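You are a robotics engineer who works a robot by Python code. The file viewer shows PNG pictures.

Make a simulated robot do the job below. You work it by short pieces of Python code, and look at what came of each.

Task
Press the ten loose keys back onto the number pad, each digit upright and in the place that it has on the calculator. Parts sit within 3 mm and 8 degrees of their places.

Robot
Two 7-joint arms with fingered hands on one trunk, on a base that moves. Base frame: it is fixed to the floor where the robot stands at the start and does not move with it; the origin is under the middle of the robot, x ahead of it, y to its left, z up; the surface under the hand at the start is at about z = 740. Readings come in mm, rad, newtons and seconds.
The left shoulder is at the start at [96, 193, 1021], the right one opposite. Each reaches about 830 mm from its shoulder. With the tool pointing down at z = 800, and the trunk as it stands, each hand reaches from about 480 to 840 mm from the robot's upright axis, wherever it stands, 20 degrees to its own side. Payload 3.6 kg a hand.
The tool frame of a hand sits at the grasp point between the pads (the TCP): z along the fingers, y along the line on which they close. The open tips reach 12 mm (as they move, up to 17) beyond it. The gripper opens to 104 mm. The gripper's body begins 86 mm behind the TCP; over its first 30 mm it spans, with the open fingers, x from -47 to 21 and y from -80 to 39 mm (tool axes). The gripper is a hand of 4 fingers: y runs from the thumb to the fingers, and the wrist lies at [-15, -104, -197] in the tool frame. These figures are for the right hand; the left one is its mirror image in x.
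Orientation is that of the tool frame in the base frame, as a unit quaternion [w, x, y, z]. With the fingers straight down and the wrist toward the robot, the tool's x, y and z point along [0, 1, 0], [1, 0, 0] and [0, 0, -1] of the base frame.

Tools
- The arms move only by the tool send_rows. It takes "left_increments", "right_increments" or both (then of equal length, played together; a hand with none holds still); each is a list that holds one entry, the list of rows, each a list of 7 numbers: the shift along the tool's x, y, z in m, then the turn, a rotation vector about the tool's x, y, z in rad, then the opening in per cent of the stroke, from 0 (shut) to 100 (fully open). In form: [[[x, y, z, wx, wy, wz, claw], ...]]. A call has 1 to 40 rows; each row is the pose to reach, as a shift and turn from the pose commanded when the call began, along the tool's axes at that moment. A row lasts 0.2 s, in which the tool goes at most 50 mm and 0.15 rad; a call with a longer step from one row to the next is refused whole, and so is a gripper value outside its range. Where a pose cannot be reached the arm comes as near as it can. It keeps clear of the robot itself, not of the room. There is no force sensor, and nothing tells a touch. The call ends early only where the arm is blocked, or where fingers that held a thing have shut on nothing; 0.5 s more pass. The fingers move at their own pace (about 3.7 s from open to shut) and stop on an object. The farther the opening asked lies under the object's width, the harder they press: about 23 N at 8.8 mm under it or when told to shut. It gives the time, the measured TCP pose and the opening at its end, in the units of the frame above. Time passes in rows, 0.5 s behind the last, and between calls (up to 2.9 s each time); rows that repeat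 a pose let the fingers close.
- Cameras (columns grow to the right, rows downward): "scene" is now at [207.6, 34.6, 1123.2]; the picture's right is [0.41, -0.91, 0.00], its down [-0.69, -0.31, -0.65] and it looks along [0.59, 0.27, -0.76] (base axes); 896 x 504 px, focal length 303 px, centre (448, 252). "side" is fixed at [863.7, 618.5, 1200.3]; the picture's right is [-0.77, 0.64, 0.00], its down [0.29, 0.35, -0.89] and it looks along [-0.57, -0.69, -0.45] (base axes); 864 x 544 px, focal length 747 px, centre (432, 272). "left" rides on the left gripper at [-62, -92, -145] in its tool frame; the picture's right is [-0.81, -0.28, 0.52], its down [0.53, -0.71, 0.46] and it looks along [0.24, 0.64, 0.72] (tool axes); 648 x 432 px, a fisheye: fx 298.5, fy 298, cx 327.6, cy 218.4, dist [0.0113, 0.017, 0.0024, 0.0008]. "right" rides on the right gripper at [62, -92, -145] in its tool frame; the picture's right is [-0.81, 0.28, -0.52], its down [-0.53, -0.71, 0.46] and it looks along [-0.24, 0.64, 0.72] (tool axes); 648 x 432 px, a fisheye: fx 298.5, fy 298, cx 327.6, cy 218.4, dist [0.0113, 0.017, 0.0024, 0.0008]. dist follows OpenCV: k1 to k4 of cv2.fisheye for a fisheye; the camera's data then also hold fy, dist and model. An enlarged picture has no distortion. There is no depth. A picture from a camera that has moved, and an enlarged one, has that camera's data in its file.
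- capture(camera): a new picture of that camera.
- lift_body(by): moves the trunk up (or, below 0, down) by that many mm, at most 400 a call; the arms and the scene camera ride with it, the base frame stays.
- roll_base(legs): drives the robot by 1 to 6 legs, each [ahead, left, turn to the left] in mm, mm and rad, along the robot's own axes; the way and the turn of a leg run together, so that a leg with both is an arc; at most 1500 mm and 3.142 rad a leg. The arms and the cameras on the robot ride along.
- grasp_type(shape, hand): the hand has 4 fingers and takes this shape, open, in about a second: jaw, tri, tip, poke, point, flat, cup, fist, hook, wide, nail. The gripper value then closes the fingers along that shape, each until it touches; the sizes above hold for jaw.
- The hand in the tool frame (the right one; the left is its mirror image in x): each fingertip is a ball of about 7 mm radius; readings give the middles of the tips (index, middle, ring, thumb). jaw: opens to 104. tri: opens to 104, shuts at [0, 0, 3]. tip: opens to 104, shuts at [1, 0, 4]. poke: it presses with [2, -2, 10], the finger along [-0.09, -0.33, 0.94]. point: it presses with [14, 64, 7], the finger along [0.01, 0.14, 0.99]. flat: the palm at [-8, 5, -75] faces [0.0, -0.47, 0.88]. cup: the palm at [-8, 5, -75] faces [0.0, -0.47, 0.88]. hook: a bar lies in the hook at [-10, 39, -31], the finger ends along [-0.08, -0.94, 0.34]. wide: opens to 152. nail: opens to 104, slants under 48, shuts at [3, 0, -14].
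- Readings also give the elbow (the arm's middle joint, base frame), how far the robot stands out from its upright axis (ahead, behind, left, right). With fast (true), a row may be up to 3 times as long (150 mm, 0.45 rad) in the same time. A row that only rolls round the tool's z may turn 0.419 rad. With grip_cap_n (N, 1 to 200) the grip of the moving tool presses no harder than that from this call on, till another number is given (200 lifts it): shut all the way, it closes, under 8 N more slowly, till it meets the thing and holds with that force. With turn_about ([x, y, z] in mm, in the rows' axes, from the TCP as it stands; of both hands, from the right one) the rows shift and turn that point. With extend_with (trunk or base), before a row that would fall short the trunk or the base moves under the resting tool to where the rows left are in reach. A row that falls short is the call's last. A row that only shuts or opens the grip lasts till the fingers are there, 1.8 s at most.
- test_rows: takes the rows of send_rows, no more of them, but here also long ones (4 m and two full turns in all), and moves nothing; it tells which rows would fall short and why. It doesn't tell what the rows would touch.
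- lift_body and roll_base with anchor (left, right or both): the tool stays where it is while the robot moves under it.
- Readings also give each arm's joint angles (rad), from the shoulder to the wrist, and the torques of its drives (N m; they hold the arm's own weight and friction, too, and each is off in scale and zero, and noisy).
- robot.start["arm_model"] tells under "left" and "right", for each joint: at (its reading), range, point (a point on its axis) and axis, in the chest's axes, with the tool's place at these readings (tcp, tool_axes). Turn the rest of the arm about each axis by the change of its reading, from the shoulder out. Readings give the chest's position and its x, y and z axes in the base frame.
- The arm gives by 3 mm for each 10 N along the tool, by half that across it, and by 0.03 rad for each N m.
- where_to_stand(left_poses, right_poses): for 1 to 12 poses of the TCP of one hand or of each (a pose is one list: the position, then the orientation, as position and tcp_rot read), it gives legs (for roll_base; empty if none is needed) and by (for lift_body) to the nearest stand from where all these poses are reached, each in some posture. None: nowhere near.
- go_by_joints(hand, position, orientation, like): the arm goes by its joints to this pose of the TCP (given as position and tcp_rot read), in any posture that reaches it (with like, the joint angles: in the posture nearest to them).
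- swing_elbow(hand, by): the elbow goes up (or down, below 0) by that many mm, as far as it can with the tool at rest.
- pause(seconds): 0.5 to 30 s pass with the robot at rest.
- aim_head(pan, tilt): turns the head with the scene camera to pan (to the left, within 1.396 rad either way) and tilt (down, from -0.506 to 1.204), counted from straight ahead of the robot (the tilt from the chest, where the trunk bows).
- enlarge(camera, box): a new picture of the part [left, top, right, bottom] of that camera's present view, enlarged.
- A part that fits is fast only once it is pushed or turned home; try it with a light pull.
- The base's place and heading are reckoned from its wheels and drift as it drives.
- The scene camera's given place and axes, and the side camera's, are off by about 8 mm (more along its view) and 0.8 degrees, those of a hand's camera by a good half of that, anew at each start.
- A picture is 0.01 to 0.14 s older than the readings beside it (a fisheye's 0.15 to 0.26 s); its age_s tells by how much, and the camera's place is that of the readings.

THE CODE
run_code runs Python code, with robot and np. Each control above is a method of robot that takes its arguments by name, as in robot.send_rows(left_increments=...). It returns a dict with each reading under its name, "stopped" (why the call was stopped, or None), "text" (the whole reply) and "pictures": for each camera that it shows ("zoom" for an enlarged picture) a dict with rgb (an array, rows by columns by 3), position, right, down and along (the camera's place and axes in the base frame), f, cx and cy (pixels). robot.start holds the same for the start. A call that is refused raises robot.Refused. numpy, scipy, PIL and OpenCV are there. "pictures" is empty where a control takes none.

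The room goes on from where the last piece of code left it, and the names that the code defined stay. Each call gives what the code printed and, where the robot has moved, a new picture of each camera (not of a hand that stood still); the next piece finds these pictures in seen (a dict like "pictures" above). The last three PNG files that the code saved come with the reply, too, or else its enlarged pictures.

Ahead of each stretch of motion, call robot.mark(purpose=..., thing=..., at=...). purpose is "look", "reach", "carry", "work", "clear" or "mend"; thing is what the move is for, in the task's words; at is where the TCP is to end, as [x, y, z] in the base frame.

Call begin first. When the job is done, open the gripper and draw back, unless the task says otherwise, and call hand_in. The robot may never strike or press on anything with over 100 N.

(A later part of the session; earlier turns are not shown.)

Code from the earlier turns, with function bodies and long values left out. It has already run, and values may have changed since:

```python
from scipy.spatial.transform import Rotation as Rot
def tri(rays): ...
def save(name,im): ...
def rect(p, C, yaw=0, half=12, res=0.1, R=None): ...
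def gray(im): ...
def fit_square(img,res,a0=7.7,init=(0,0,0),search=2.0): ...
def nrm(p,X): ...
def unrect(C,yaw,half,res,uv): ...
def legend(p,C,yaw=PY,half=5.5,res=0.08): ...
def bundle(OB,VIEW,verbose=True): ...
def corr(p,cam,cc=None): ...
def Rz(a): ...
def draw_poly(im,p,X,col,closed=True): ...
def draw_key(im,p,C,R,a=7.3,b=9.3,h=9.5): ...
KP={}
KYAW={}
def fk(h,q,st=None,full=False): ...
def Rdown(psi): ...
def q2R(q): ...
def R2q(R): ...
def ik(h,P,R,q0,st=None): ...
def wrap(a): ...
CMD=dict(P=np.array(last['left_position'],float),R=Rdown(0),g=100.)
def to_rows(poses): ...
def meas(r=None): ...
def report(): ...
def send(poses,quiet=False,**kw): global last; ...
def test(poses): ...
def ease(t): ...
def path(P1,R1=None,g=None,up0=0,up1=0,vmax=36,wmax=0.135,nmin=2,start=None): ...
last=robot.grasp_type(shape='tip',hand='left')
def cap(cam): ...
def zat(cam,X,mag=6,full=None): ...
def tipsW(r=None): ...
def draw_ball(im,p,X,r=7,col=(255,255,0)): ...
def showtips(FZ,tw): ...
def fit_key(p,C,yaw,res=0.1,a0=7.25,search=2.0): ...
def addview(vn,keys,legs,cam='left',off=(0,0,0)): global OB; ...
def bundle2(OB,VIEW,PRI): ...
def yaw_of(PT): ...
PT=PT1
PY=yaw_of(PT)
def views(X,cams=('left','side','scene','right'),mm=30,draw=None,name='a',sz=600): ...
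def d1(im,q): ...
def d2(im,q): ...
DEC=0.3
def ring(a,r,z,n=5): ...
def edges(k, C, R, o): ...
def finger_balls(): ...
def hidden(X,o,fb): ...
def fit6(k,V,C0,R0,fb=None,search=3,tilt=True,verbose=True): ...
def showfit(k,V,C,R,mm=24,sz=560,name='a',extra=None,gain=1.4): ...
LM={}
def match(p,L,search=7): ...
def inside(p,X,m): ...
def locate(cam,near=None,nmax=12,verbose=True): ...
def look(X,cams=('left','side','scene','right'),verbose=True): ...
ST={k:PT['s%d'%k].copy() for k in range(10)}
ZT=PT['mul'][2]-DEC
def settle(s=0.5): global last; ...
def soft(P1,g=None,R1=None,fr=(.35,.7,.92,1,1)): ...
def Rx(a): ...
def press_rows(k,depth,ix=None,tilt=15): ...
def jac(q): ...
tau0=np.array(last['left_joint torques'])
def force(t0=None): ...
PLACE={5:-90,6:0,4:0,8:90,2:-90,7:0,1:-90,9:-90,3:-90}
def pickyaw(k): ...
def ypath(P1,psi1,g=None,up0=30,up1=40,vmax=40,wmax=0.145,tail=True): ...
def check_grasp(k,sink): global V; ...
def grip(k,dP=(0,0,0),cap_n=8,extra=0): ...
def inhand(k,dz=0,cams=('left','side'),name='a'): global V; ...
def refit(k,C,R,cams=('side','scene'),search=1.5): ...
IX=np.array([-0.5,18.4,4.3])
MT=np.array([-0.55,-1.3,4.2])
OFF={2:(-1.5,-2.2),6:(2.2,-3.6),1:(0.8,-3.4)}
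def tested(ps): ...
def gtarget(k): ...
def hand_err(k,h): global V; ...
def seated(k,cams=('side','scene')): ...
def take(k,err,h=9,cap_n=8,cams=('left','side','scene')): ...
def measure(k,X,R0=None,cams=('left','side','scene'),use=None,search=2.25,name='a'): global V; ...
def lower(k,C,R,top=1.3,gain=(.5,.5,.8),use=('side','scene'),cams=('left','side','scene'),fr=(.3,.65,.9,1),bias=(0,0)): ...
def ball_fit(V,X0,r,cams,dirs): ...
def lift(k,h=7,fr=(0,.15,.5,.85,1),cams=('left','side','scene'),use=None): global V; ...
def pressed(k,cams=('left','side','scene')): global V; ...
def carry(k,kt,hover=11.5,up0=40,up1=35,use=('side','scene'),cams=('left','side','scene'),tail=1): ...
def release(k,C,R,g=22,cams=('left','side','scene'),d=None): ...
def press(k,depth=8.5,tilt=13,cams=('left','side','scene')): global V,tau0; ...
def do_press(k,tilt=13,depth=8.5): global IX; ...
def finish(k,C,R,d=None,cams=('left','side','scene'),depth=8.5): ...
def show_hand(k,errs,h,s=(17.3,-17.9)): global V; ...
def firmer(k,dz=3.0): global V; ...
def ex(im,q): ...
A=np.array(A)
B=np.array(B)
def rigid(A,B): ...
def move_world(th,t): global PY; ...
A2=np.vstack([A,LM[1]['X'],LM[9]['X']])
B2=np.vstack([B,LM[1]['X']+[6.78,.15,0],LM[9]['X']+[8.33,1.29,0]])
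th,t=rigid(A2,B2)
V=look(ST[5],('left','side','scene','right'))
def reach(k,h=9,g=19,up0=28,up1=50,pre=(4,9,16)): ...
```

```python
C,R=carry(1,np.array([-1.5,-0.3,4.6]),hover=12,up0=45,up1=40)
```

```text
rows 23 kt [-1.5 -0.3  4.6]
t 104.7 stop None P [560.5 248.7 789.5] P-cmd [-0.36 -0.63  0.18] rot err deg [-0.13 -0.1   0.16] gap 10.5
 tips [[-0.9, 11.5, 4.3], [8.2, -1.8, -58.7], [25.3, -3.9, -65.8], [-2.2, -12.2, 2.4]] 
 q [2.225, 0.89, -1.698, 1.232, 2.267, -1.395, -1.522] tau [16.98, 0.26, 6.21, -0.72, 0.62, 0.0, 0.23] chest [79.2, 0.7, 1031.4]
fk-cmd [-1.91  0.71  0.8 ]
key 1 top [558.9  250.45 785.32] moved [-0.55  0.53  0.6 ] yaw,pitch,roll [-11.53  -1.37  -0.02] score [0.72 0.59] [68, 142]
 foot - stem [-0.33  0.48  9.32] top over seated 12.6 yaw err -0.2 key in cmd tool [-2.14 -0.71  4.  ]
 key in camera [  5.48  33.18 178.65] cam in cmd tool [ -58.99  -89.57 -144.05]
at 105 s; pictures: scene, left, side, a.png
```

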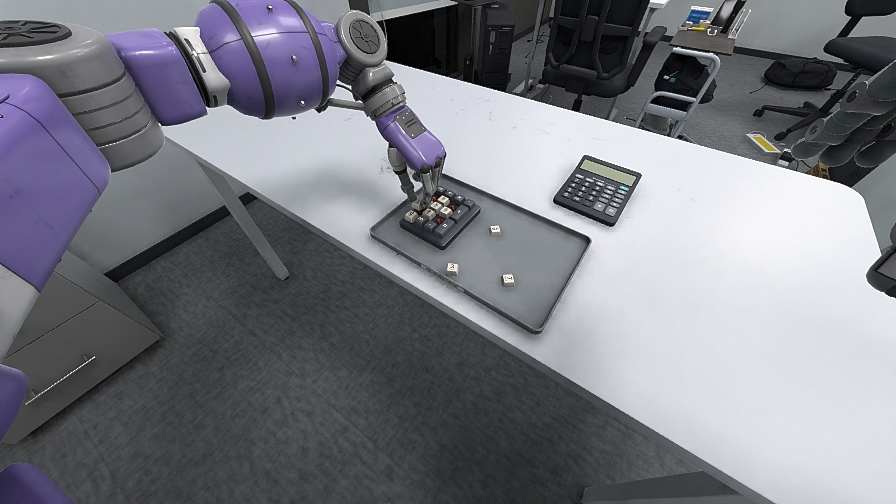

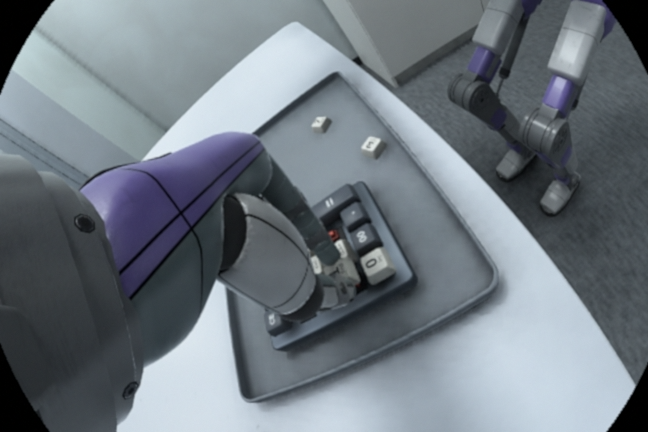

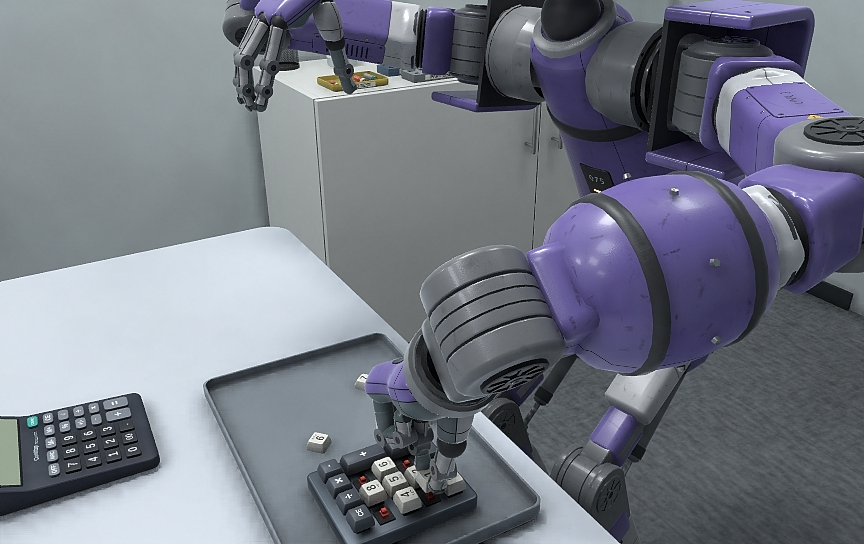

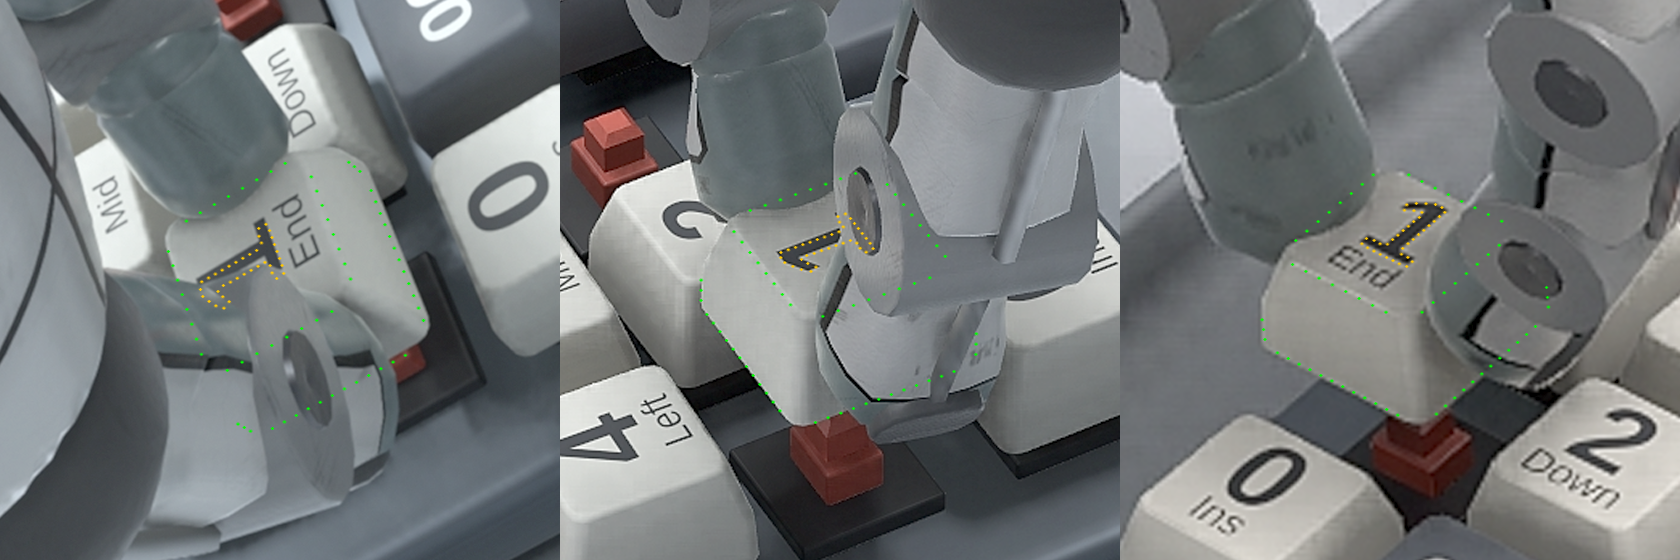

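```python
BIAS=(-0.17,0.14)
C,R=lower(1,C,R,top=7.0,gain=(0,0,0),bias=BIAS,fr=(.4,.8,1,1,1),use=('left','side','scene'))
def nb(n,cams=('left','side','scene')):
    for c in cams:
        p=corr(zat(c,LM[n]['X']),c); X,s=match(p,LM[n],search=4)
        if X is not None and s>.6:
            d=X-p['position']; dz=((LM[n]['X']-X)[:2]@d[:2])/(d[:2]@d[:2])*d[2]; print(' ',n,c,'dz',round(dz,2),round(float(s),2))
nb('d2')
```

```text
t 105.8 stop None P [560.6 248.8 783.3] P-cmd [-0.46 -0.18 -0.42] rot err deg [-0.13 -0.1   0.16] gap 10.5
 tips [[-0.9, 11.5, 4.3], [8.2, -1.8, -58.7], [25.3, -3.9, -65.8], [-2.2, -12.2, 2.4]] 
 q [2.211, 0.888, -1.696, 1.23, 2.264, -1.384, -1.529] tau [16.1, 1.04, 5.83, -0.88, 0.53, -0.08, 0.16] chest [79.1, 0.7, 1031.4]
key 1 top [559.08 249.63 779.32] moved [-0.02 -0.46 -0.4 ] yaw,pitch,roll [-11.42  -0.17  -0.33] score [0.44 0.74 0.6 ] [61, 74, 132]
 foot - stem [-0.35 -0.35  3.31] top over seated 6.6 yaw err -0.1 key in cmd tool [-2.07 -0.25  4.4 ]
 key in camera [  5.34  32.86 178.6 ] cam in cmd tool [ -58.99  -89.08 -143.5 ]
at 106 s; pictures: scene, left, side, a.png
```

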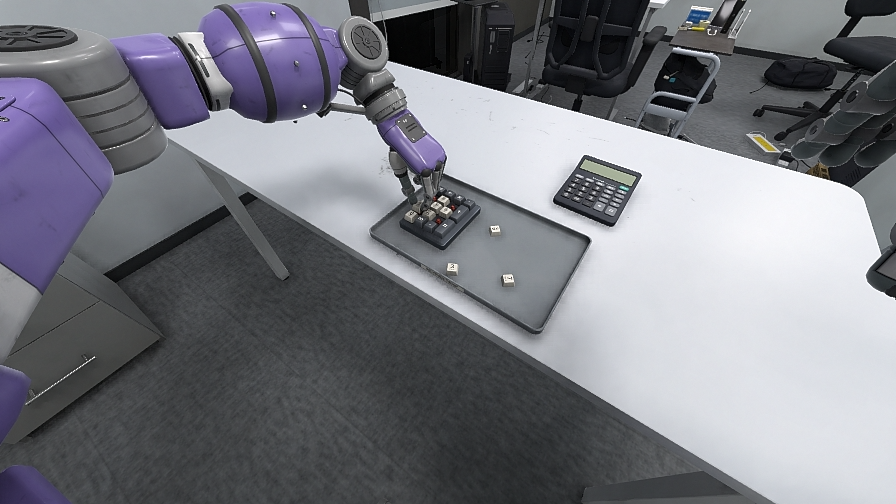

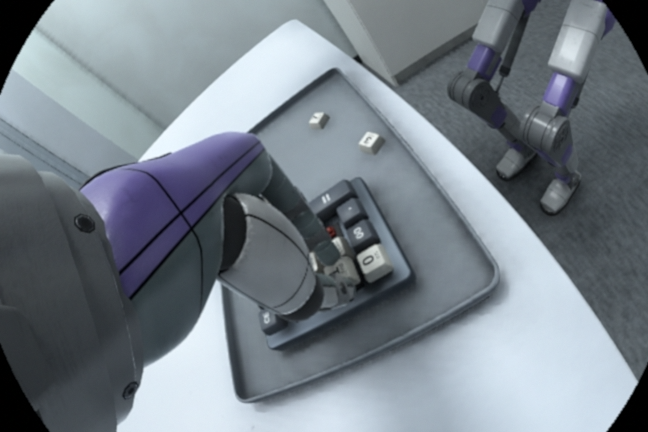

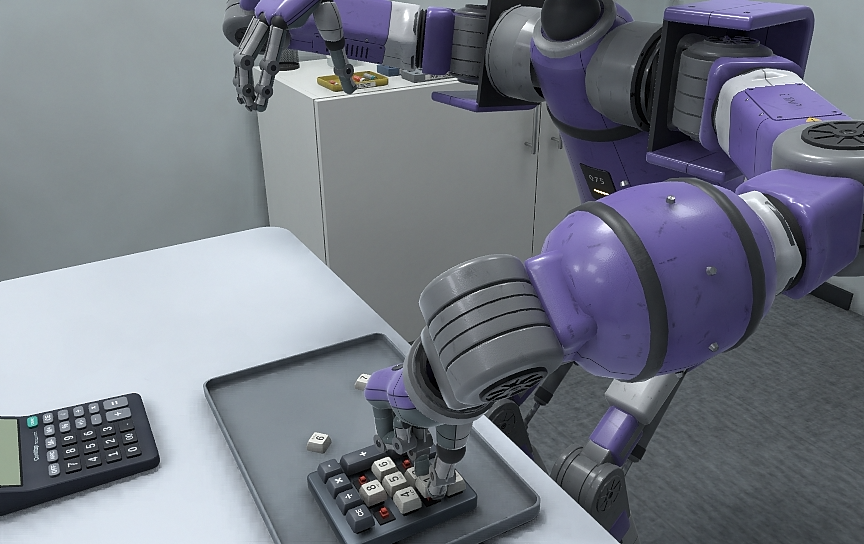

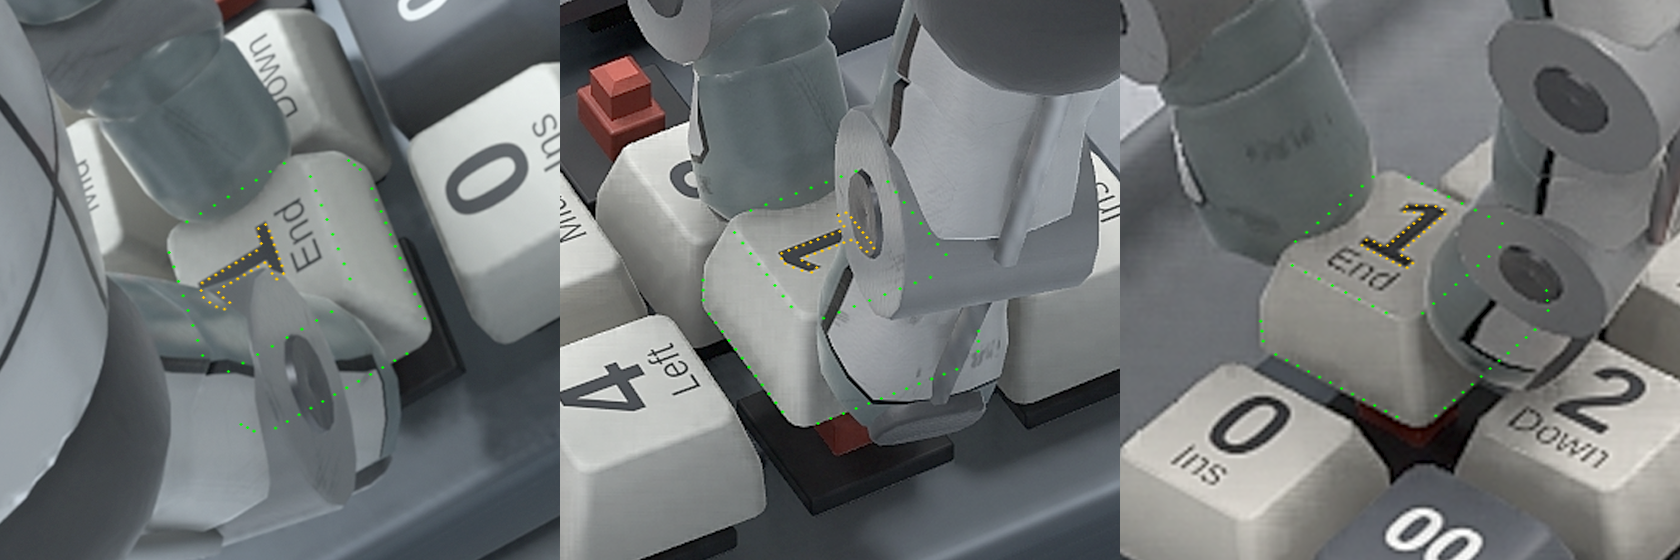

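```python
def nbfit(k,cams=('left','side','scene')):
    X=np.array([*ST[k][:2],ZT]); W={c:corr(zat(c,X),c) for c in cams}; C,R=fit6(k,W,X,Rz(PY),finger_balls(),search=0,verbose=False); print('neighbour',k,C-X)
nbfit(2)
def nudge(k,C,R,d,use=('left','side','scene')):
    send([(CMD['P']+np.array(d),CMD['R'],0)]*2); return measure(k,C+d,R,search=0,use=use)
C,R=nudge(1,C,R,[0.12,0.45,0])
```

```text
neighbour 2 [-0.31  0.15 -1.33]
t 106.3 stop None P [560.6 248.9 783.2] P-cmd [-0.58 -0.53 -0.52] rot err deg [-0.13 -0.1   0.27] gap 10.5
 tips [[-0.9, 11.5, 4.3], [8.2, -1.8, -58.7], [25.3, -3.9, -65.8], [-2.2, -12.2, 2.4]] 
 q [2.211, 0.888, -1.696, 1.23, 2.264, -1.384, -1.529] tau [16.07, 1.01, 5.97, -0.89, 0.53, -0.11, 0.16] chest [79.1, 0.7, 1031.4]
key 1 top [558.98 249.74 779.22] moved [-0.22 -0.34 -0.09] yaw,pitch,roll [-11.29  -0.7   -0.57] score [0.45 0.75 0.61] [61, 74, 132]
 foot - stem [-0.37 -0.29  3.21] top over seated 6.5 yaw err 0.0 key in cmd tool [-2.22  0.12  4.49]
 key in camera [  5.39  32.85 178.6 ] cam in cmd tool [ -59.16  -88.68 -143.42]
at 106 s; pictures: scene, side, a.png
```

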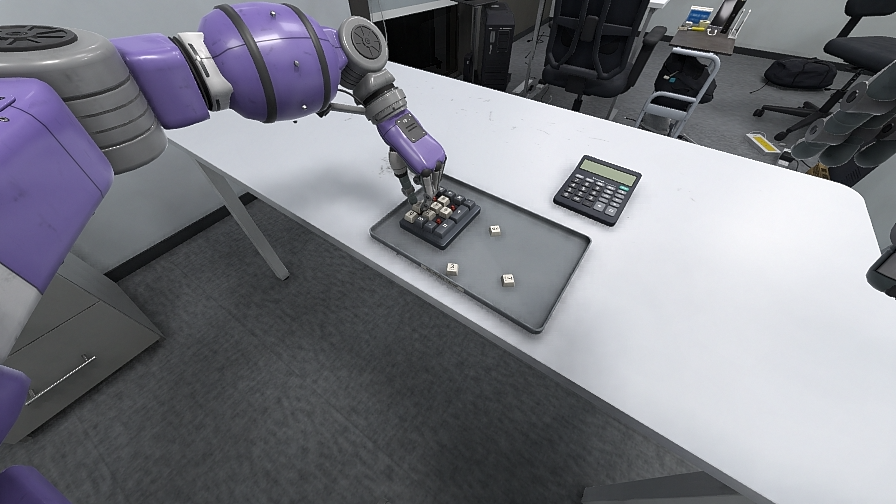

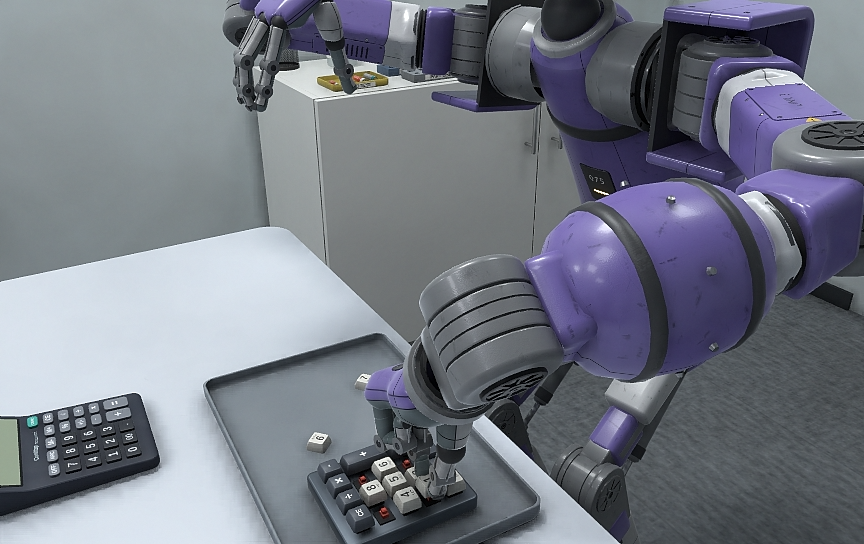

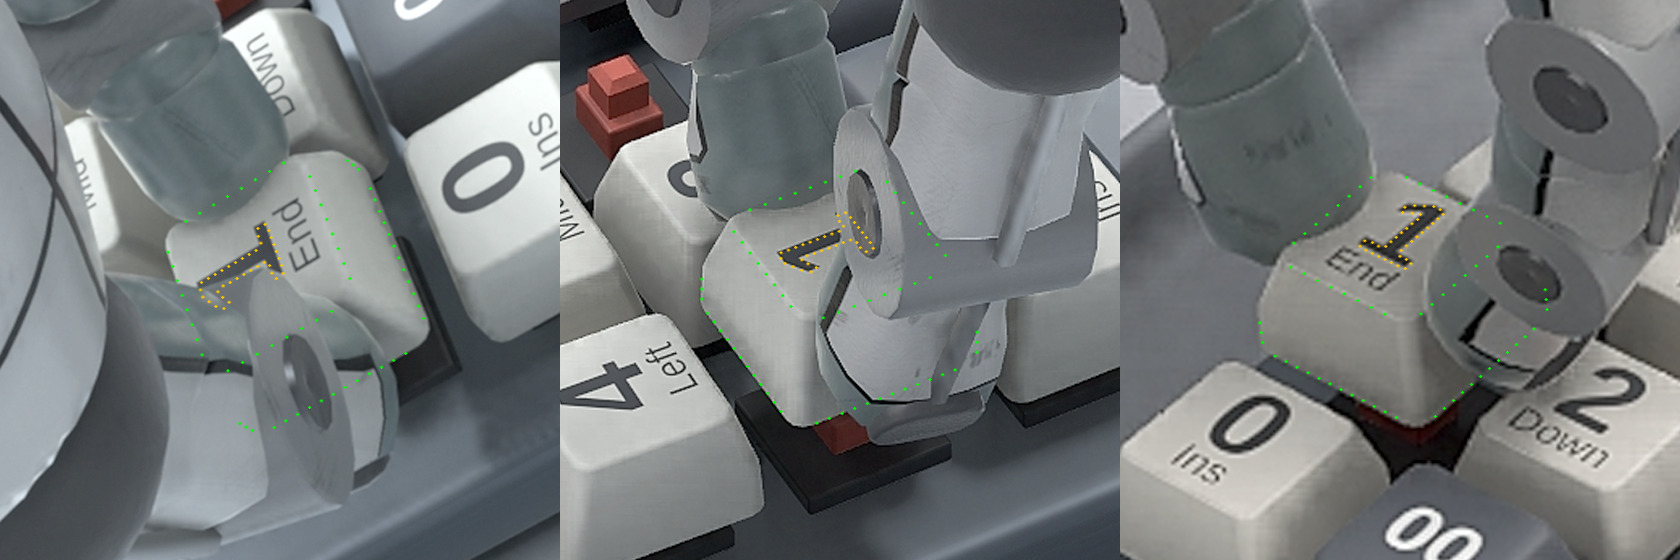

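```python
C,R=release(1,C,R,22); nbfit(2)
```

```text
t 107.8 stop None P [560.5 249.  783.2] P-cmd [-0.68 -0.43 -0.52] rot err deg [-0.13 -0.1   0.16] gap 24.0
 tips [[0.3, 23.5, 4.8], [7.6, -5.8, -50.1], [24.6, -6.1, -55.8], [0.2, -19.6, 2.8]] 
 q [2.211, 0.888, -1.696, 1.23, 2.264, -1.384, -1.529] tau [16.14, 0.35, 5.98, -0.73, 0.61, -0.07, 0.17] chest [79.1, 0.7, 1031.4]
key 1 top [559.15 250.01 773.85] moved [-0.29  0.09 -0.07] yaw,pitch,roll [-11.6   -0.75   0.05] score [0.65 0.83 0.55] [164, 104, 198]
 foot - stem [-0.17  0.07 -2.16] top over seated 1.13 yaw err -0.3 key in cmd tool [-2.1  -0.17  9.87]
 key in camera [  8.07  35.49 182.4 ] cam in cmd tool [ -59.37  -88.76 -143.32]
neighbour 2 [-0.42  0.04 -1.82]
at 108 s; pictures: scene, left, side, a.png
```

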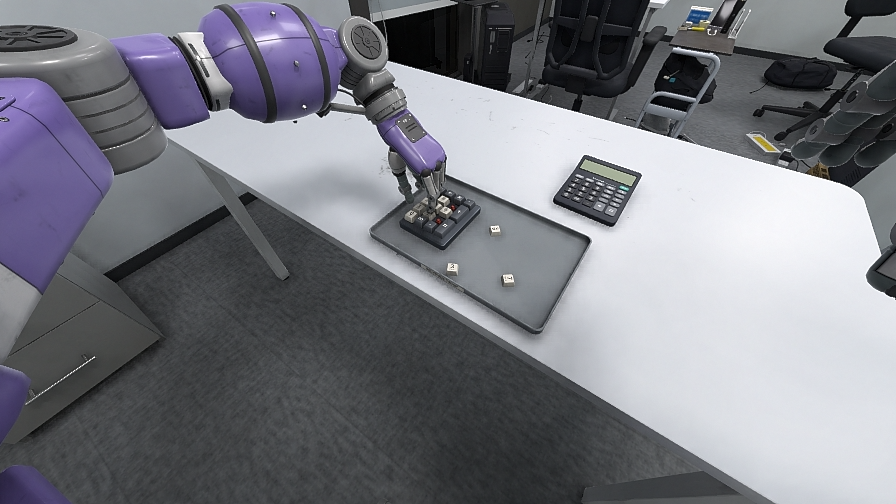

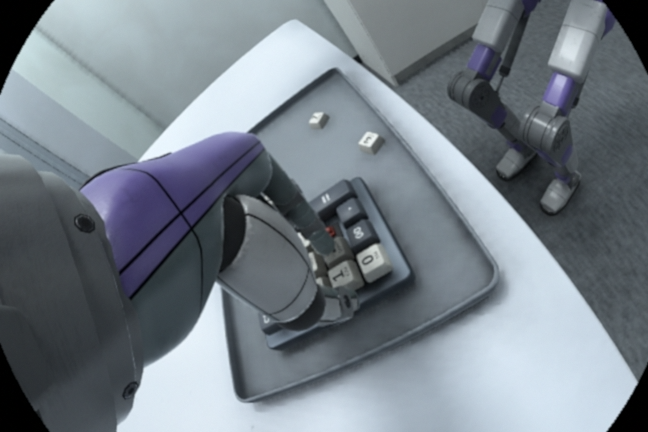

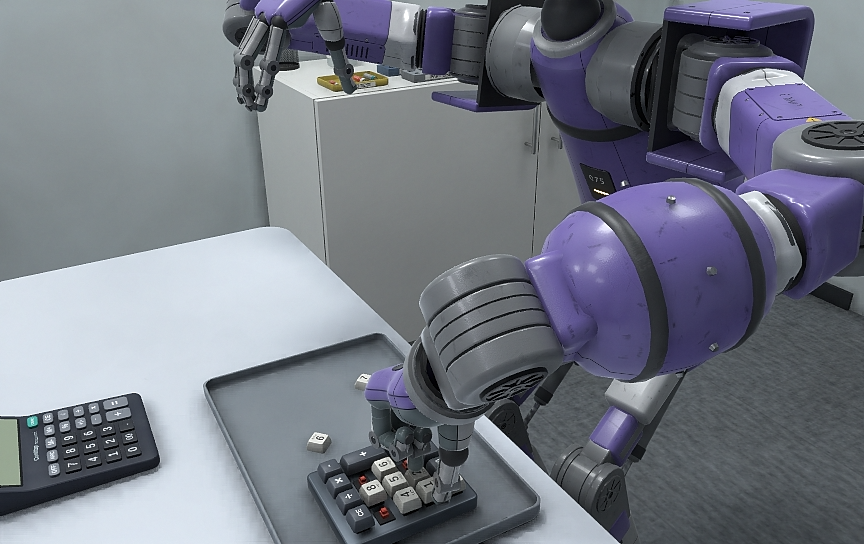

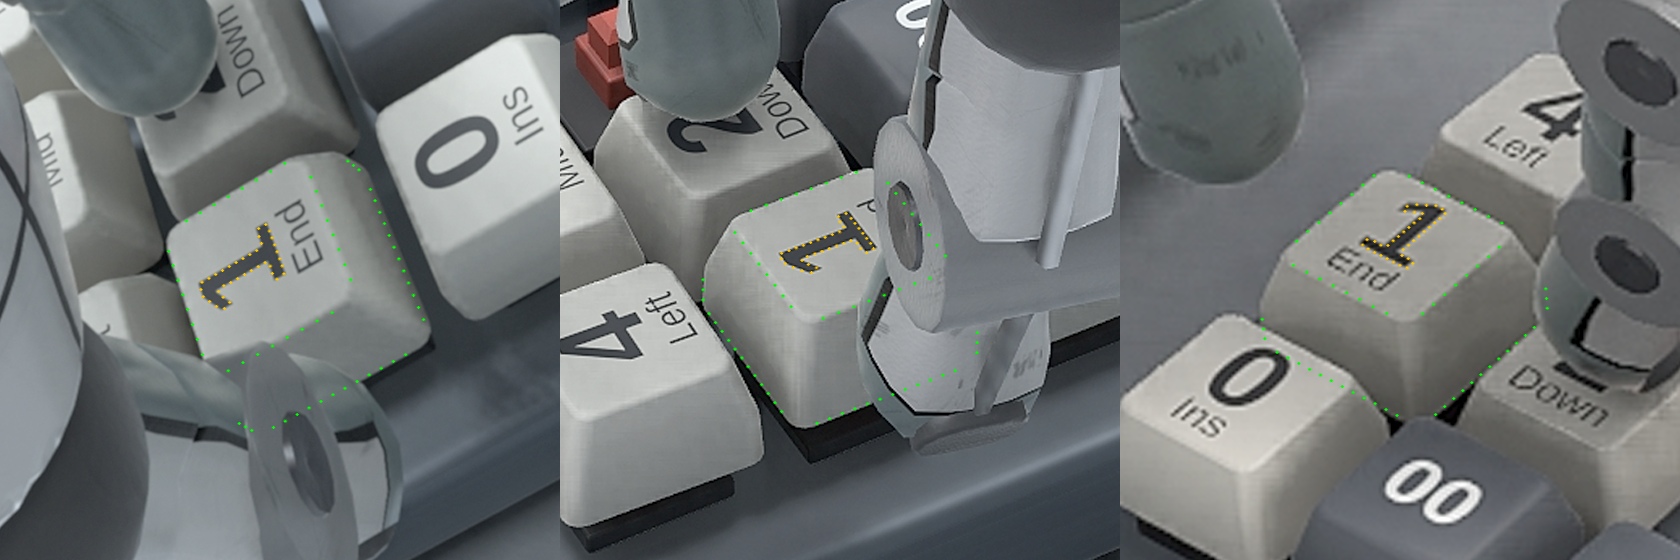

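```python
def press_hover(k,ix,tilt=13):
    global IX,V,tau0
    IX=np.array(ix,float); ps=tested(press_rows(k,9,tilt=tilt))
    robot.mark(purpose='work',thing='key %d'%k,at=[float(v) for v in ps[-1][0]])
    send(ps[:4]); tau0=np.array(last['left_joint torques'])
    X=np.array([*(ST[k][:2]+BIAS),ZT+1.1]); V=look(X,('side','scene'),verbose=False)
    def ex(im,q): draw_ball(im,q,X+[0,0,8.9],6.4)
    showfit(k,V,X,Rz(PY),extra=ex,mm=26,sz=640)
press_hover(1,[-1.3,18.4,4.3])
```

```text
t 109.0 stop None P [564.7 266.7 791. ] P-cmd [0.66 0.4  0.15] rot err deg [-0.2  -0.1   0.19] gap 24.0
 tips [[0.3, 19.5, 4.4], [9.1, -3.7, -47.8], [25.2, -6.8, -54.7], [0.2, -19.6, 2.8]] 
 q [2.318, 0.876, -1.789, 1.323, 2.089, -1.365, -1.4] tau [16.71, -0.08, 6.52, -1.67, 0.37, -0.1, 0.14] chest [79.9, -0.6, 1032.9]
at 109 s; pictures: scene, left, side, a.png
```

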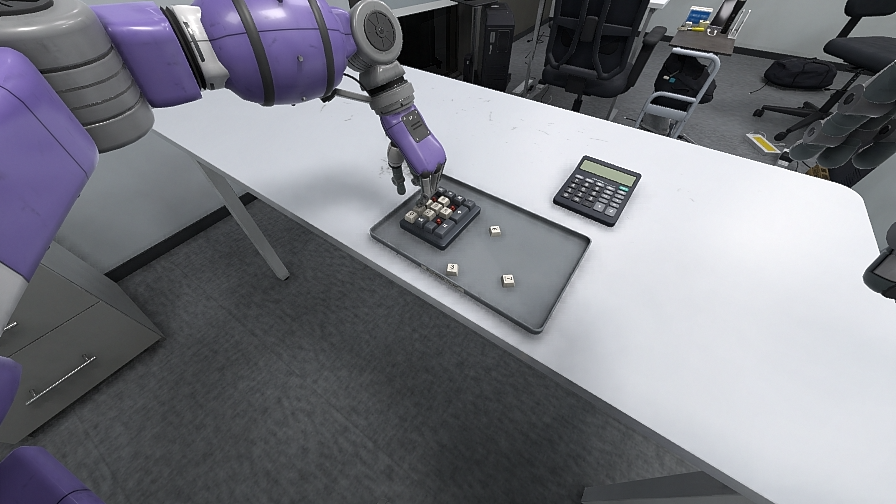

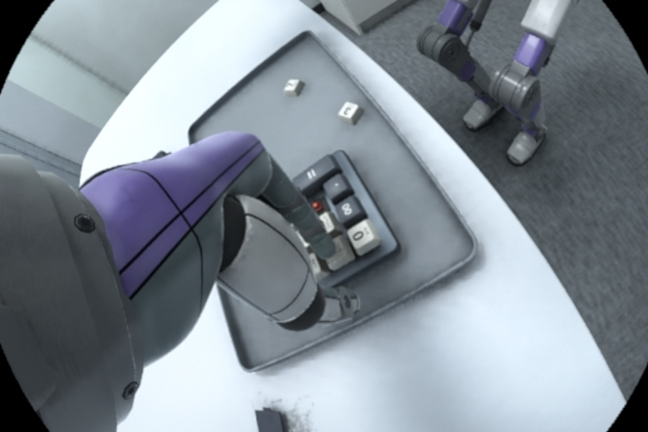

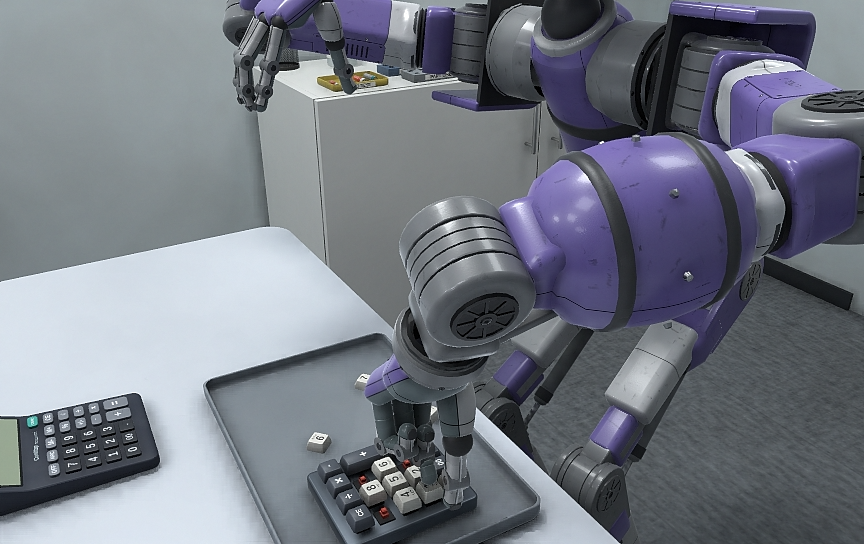

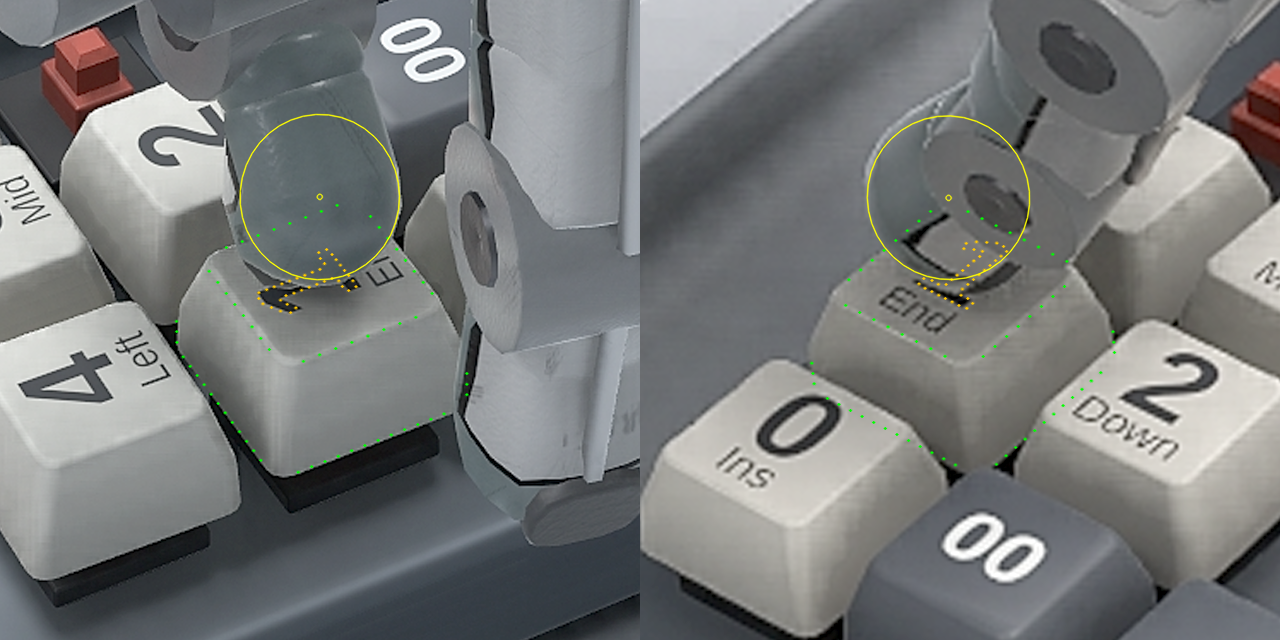

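```python
def press_down(k,depth=8.7,d=(0,0)):
    global V
    P=CMD['P']+[*d,0]; send([(P-[0,0,z],CMD['R'],CMD['g']) for z in(3.5,2.5+depth*.6,2.5+depth,2.5+depth)]); print('force',force())
    X=np.array([*(ST[k][:2]+BIAS),ZT-2.4]); V=look(X,('left','side','scene'),verbose=False); showfit(k,V,X,Rz(PY))
press_down(1,d=(-0.4,0.1))
```

```text
t 110.4 stop None P [564.2 262.9 787.8] P-cmd [ 0.56 -3.5   8.15] rot err deg [-0.43 -0.08  0.18] gap 20.9
 tips [[-0.4, 16.1, 4.9], [9.1, -3.7, -47.8], [25.2, -6.8, -54.7], [0.2, -19.6, 2.8]] 
 q [2.304, 0.873, -1.784, 1.318, 2.087, -1.358, -1.403] tau [10.81, 1.66, 2.52, -1.83, -1.11, -0.07, 0.0] chest [79.9, -1.7, 1032.2]
force [ -0.04   3.02 -12.18]
at 110 s; pictures: scene, left, side, a.png
```

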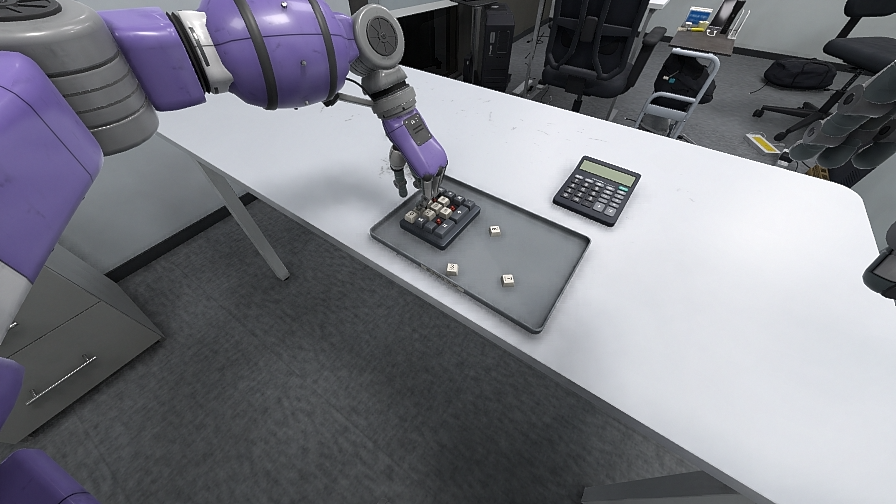

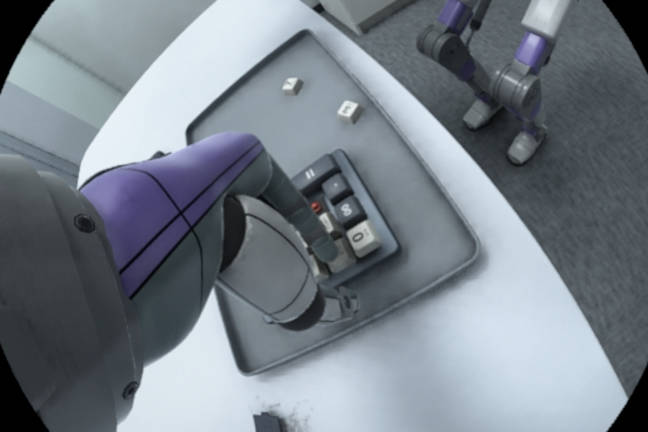

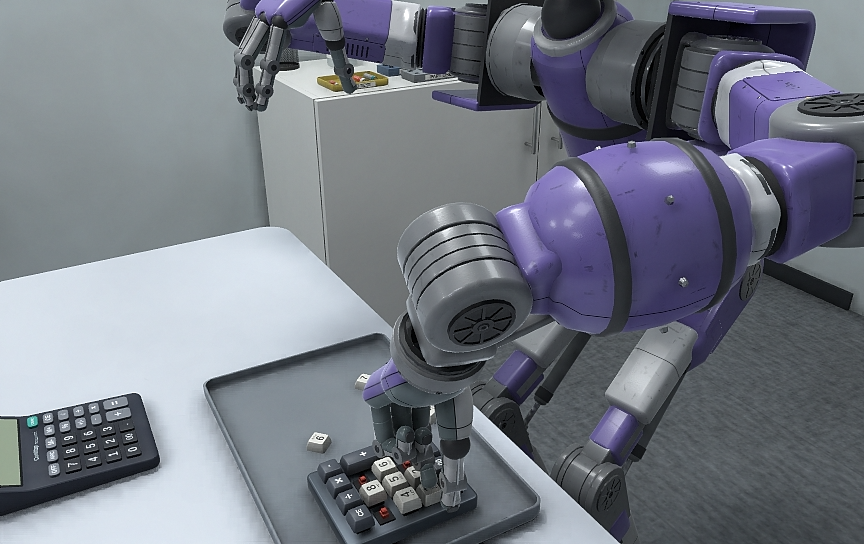

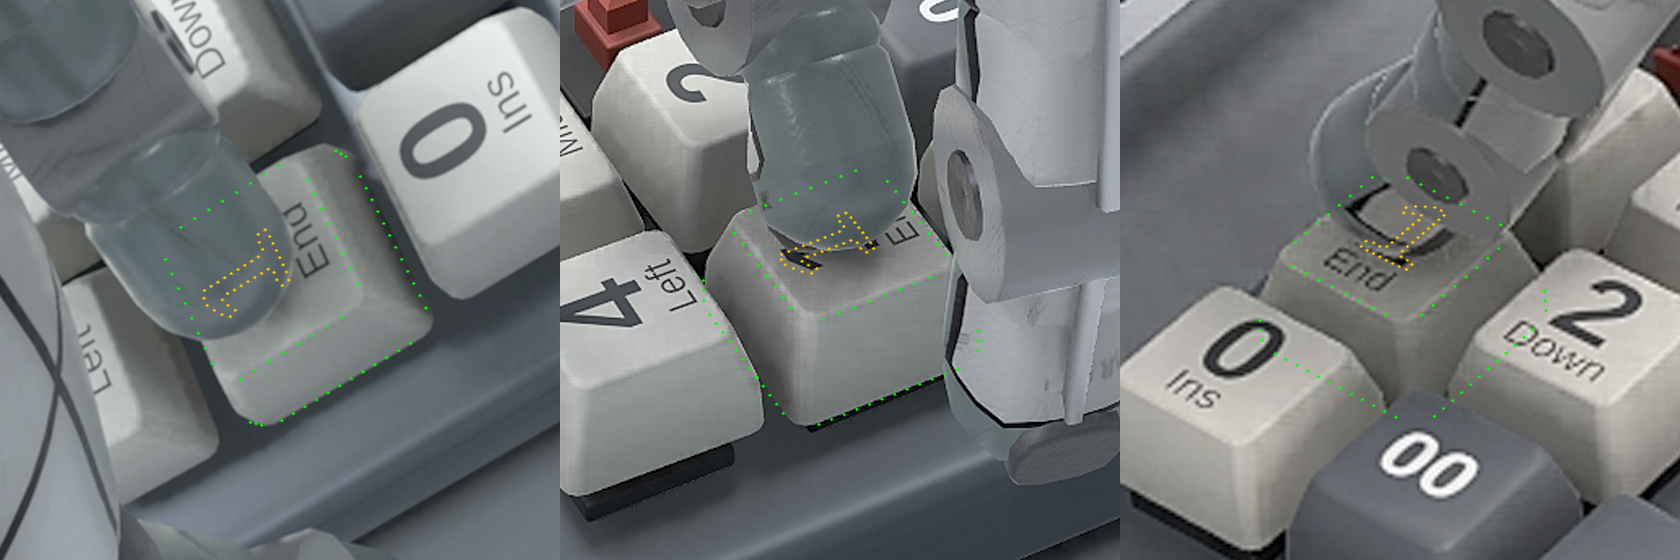

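```python
PLACE[7]=-90
err=reach(7,g=22,h=9,up0=20,up1=50,pre=(3,6,10,16))
```

```text
rows 16 yaw -152.00646922689768
t 113.7 stop None P [490.9  61.3 766.9] P-cmd [-1.22 -1.57  0.74] rot err deg [0.22 0.14 0.16] gap 22.5
 tips [[0.3, 18.6, 4.5], [8.3, -4.2, -46.2], [25.2, -6.8, -54.7], [0.2, -19.6, 2.8]] 
 q [2.19, 0.447, -1.716, 1.34, 2.217, -1.559, -1.81] tau [18.43, 1.02, 6.22, -0.37, 0.54, -0.19, 0.25] chest [81.5, -0.3, 1031.9]
  left [3, 'eq', 'dot'] err mm med/max 0.05 0.08 [ 1.09 -3.76  2.42] [ 0.09  0.03 -0.13]
hand off by [-3.27 -1.59  0.  ] tool [-0.13  3.64  0.  ] by depth [-3.01 -1.13  0.74] fk-cmd [ 0.43 -0.48  0.39]
at 114 s; pictures: scene, left, side, a.png
```

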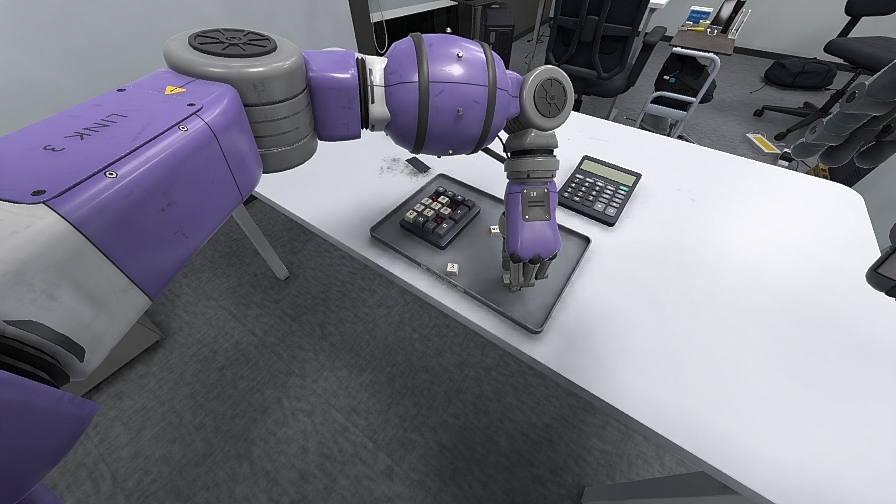

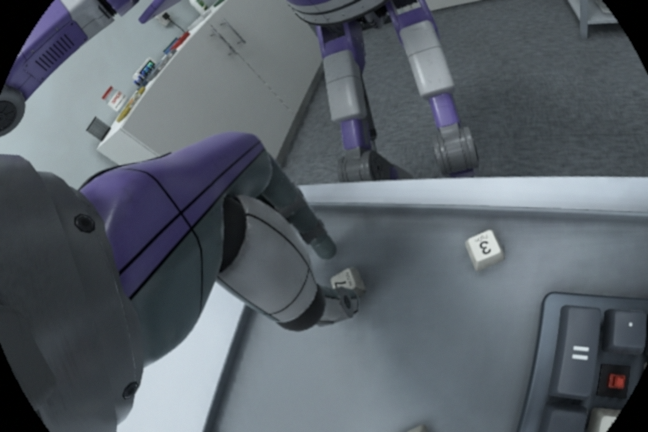

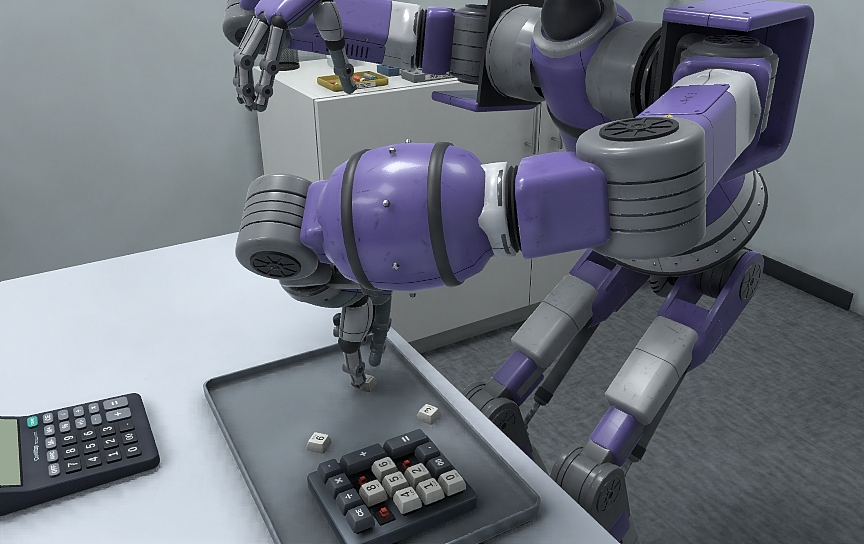

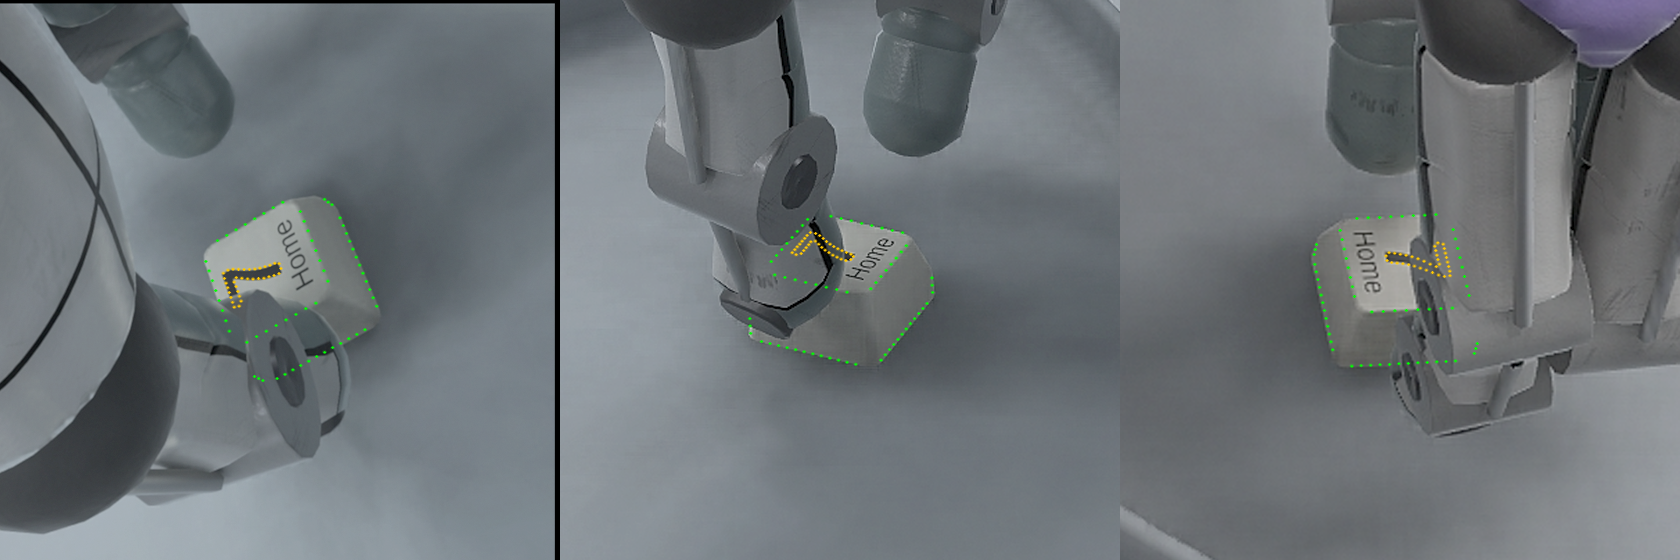

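```python
C,R=take(7,np.array([-3.0,-1.5,0]),h=8.9)
```

```text
t 115.9 stop None P [495.7  64.4 758.7] P-cmd [0.58 0.03 1.44] rot err deg [0.22 0.14 0.16] gap 12.6
 tips [[-1.4, 11.8, 2.5], [9.2, -2.8, -51.3], [24.8, -6.6, -60.2], [0.4, -11.8, 3.6]] 
 q [2.173, 0.44, -1.716, 1.318, 2.204, -1.559, -1.829] tau [17.82, 0.49, 6.05, -0.9, 0.58, -0.28, 0.18] chest [81.6, -0.3, 1031.9]
key 7 top [492.63  63.62 752.3 ] moved [-0.38 -0.34 -0.66] yaw,pitch,roll [-63.61   2.23   3.08] score [0.47 0.31 0.29] [94, 70, 68]
 key in camera [  4.74  33.53 179.77] cam in cmd tool [ -58.02  -86.6  -144.06] key in cmd tool [-0.51  2.55  4.96]
at 116 s; pictures: scene, left, side, a.png
```

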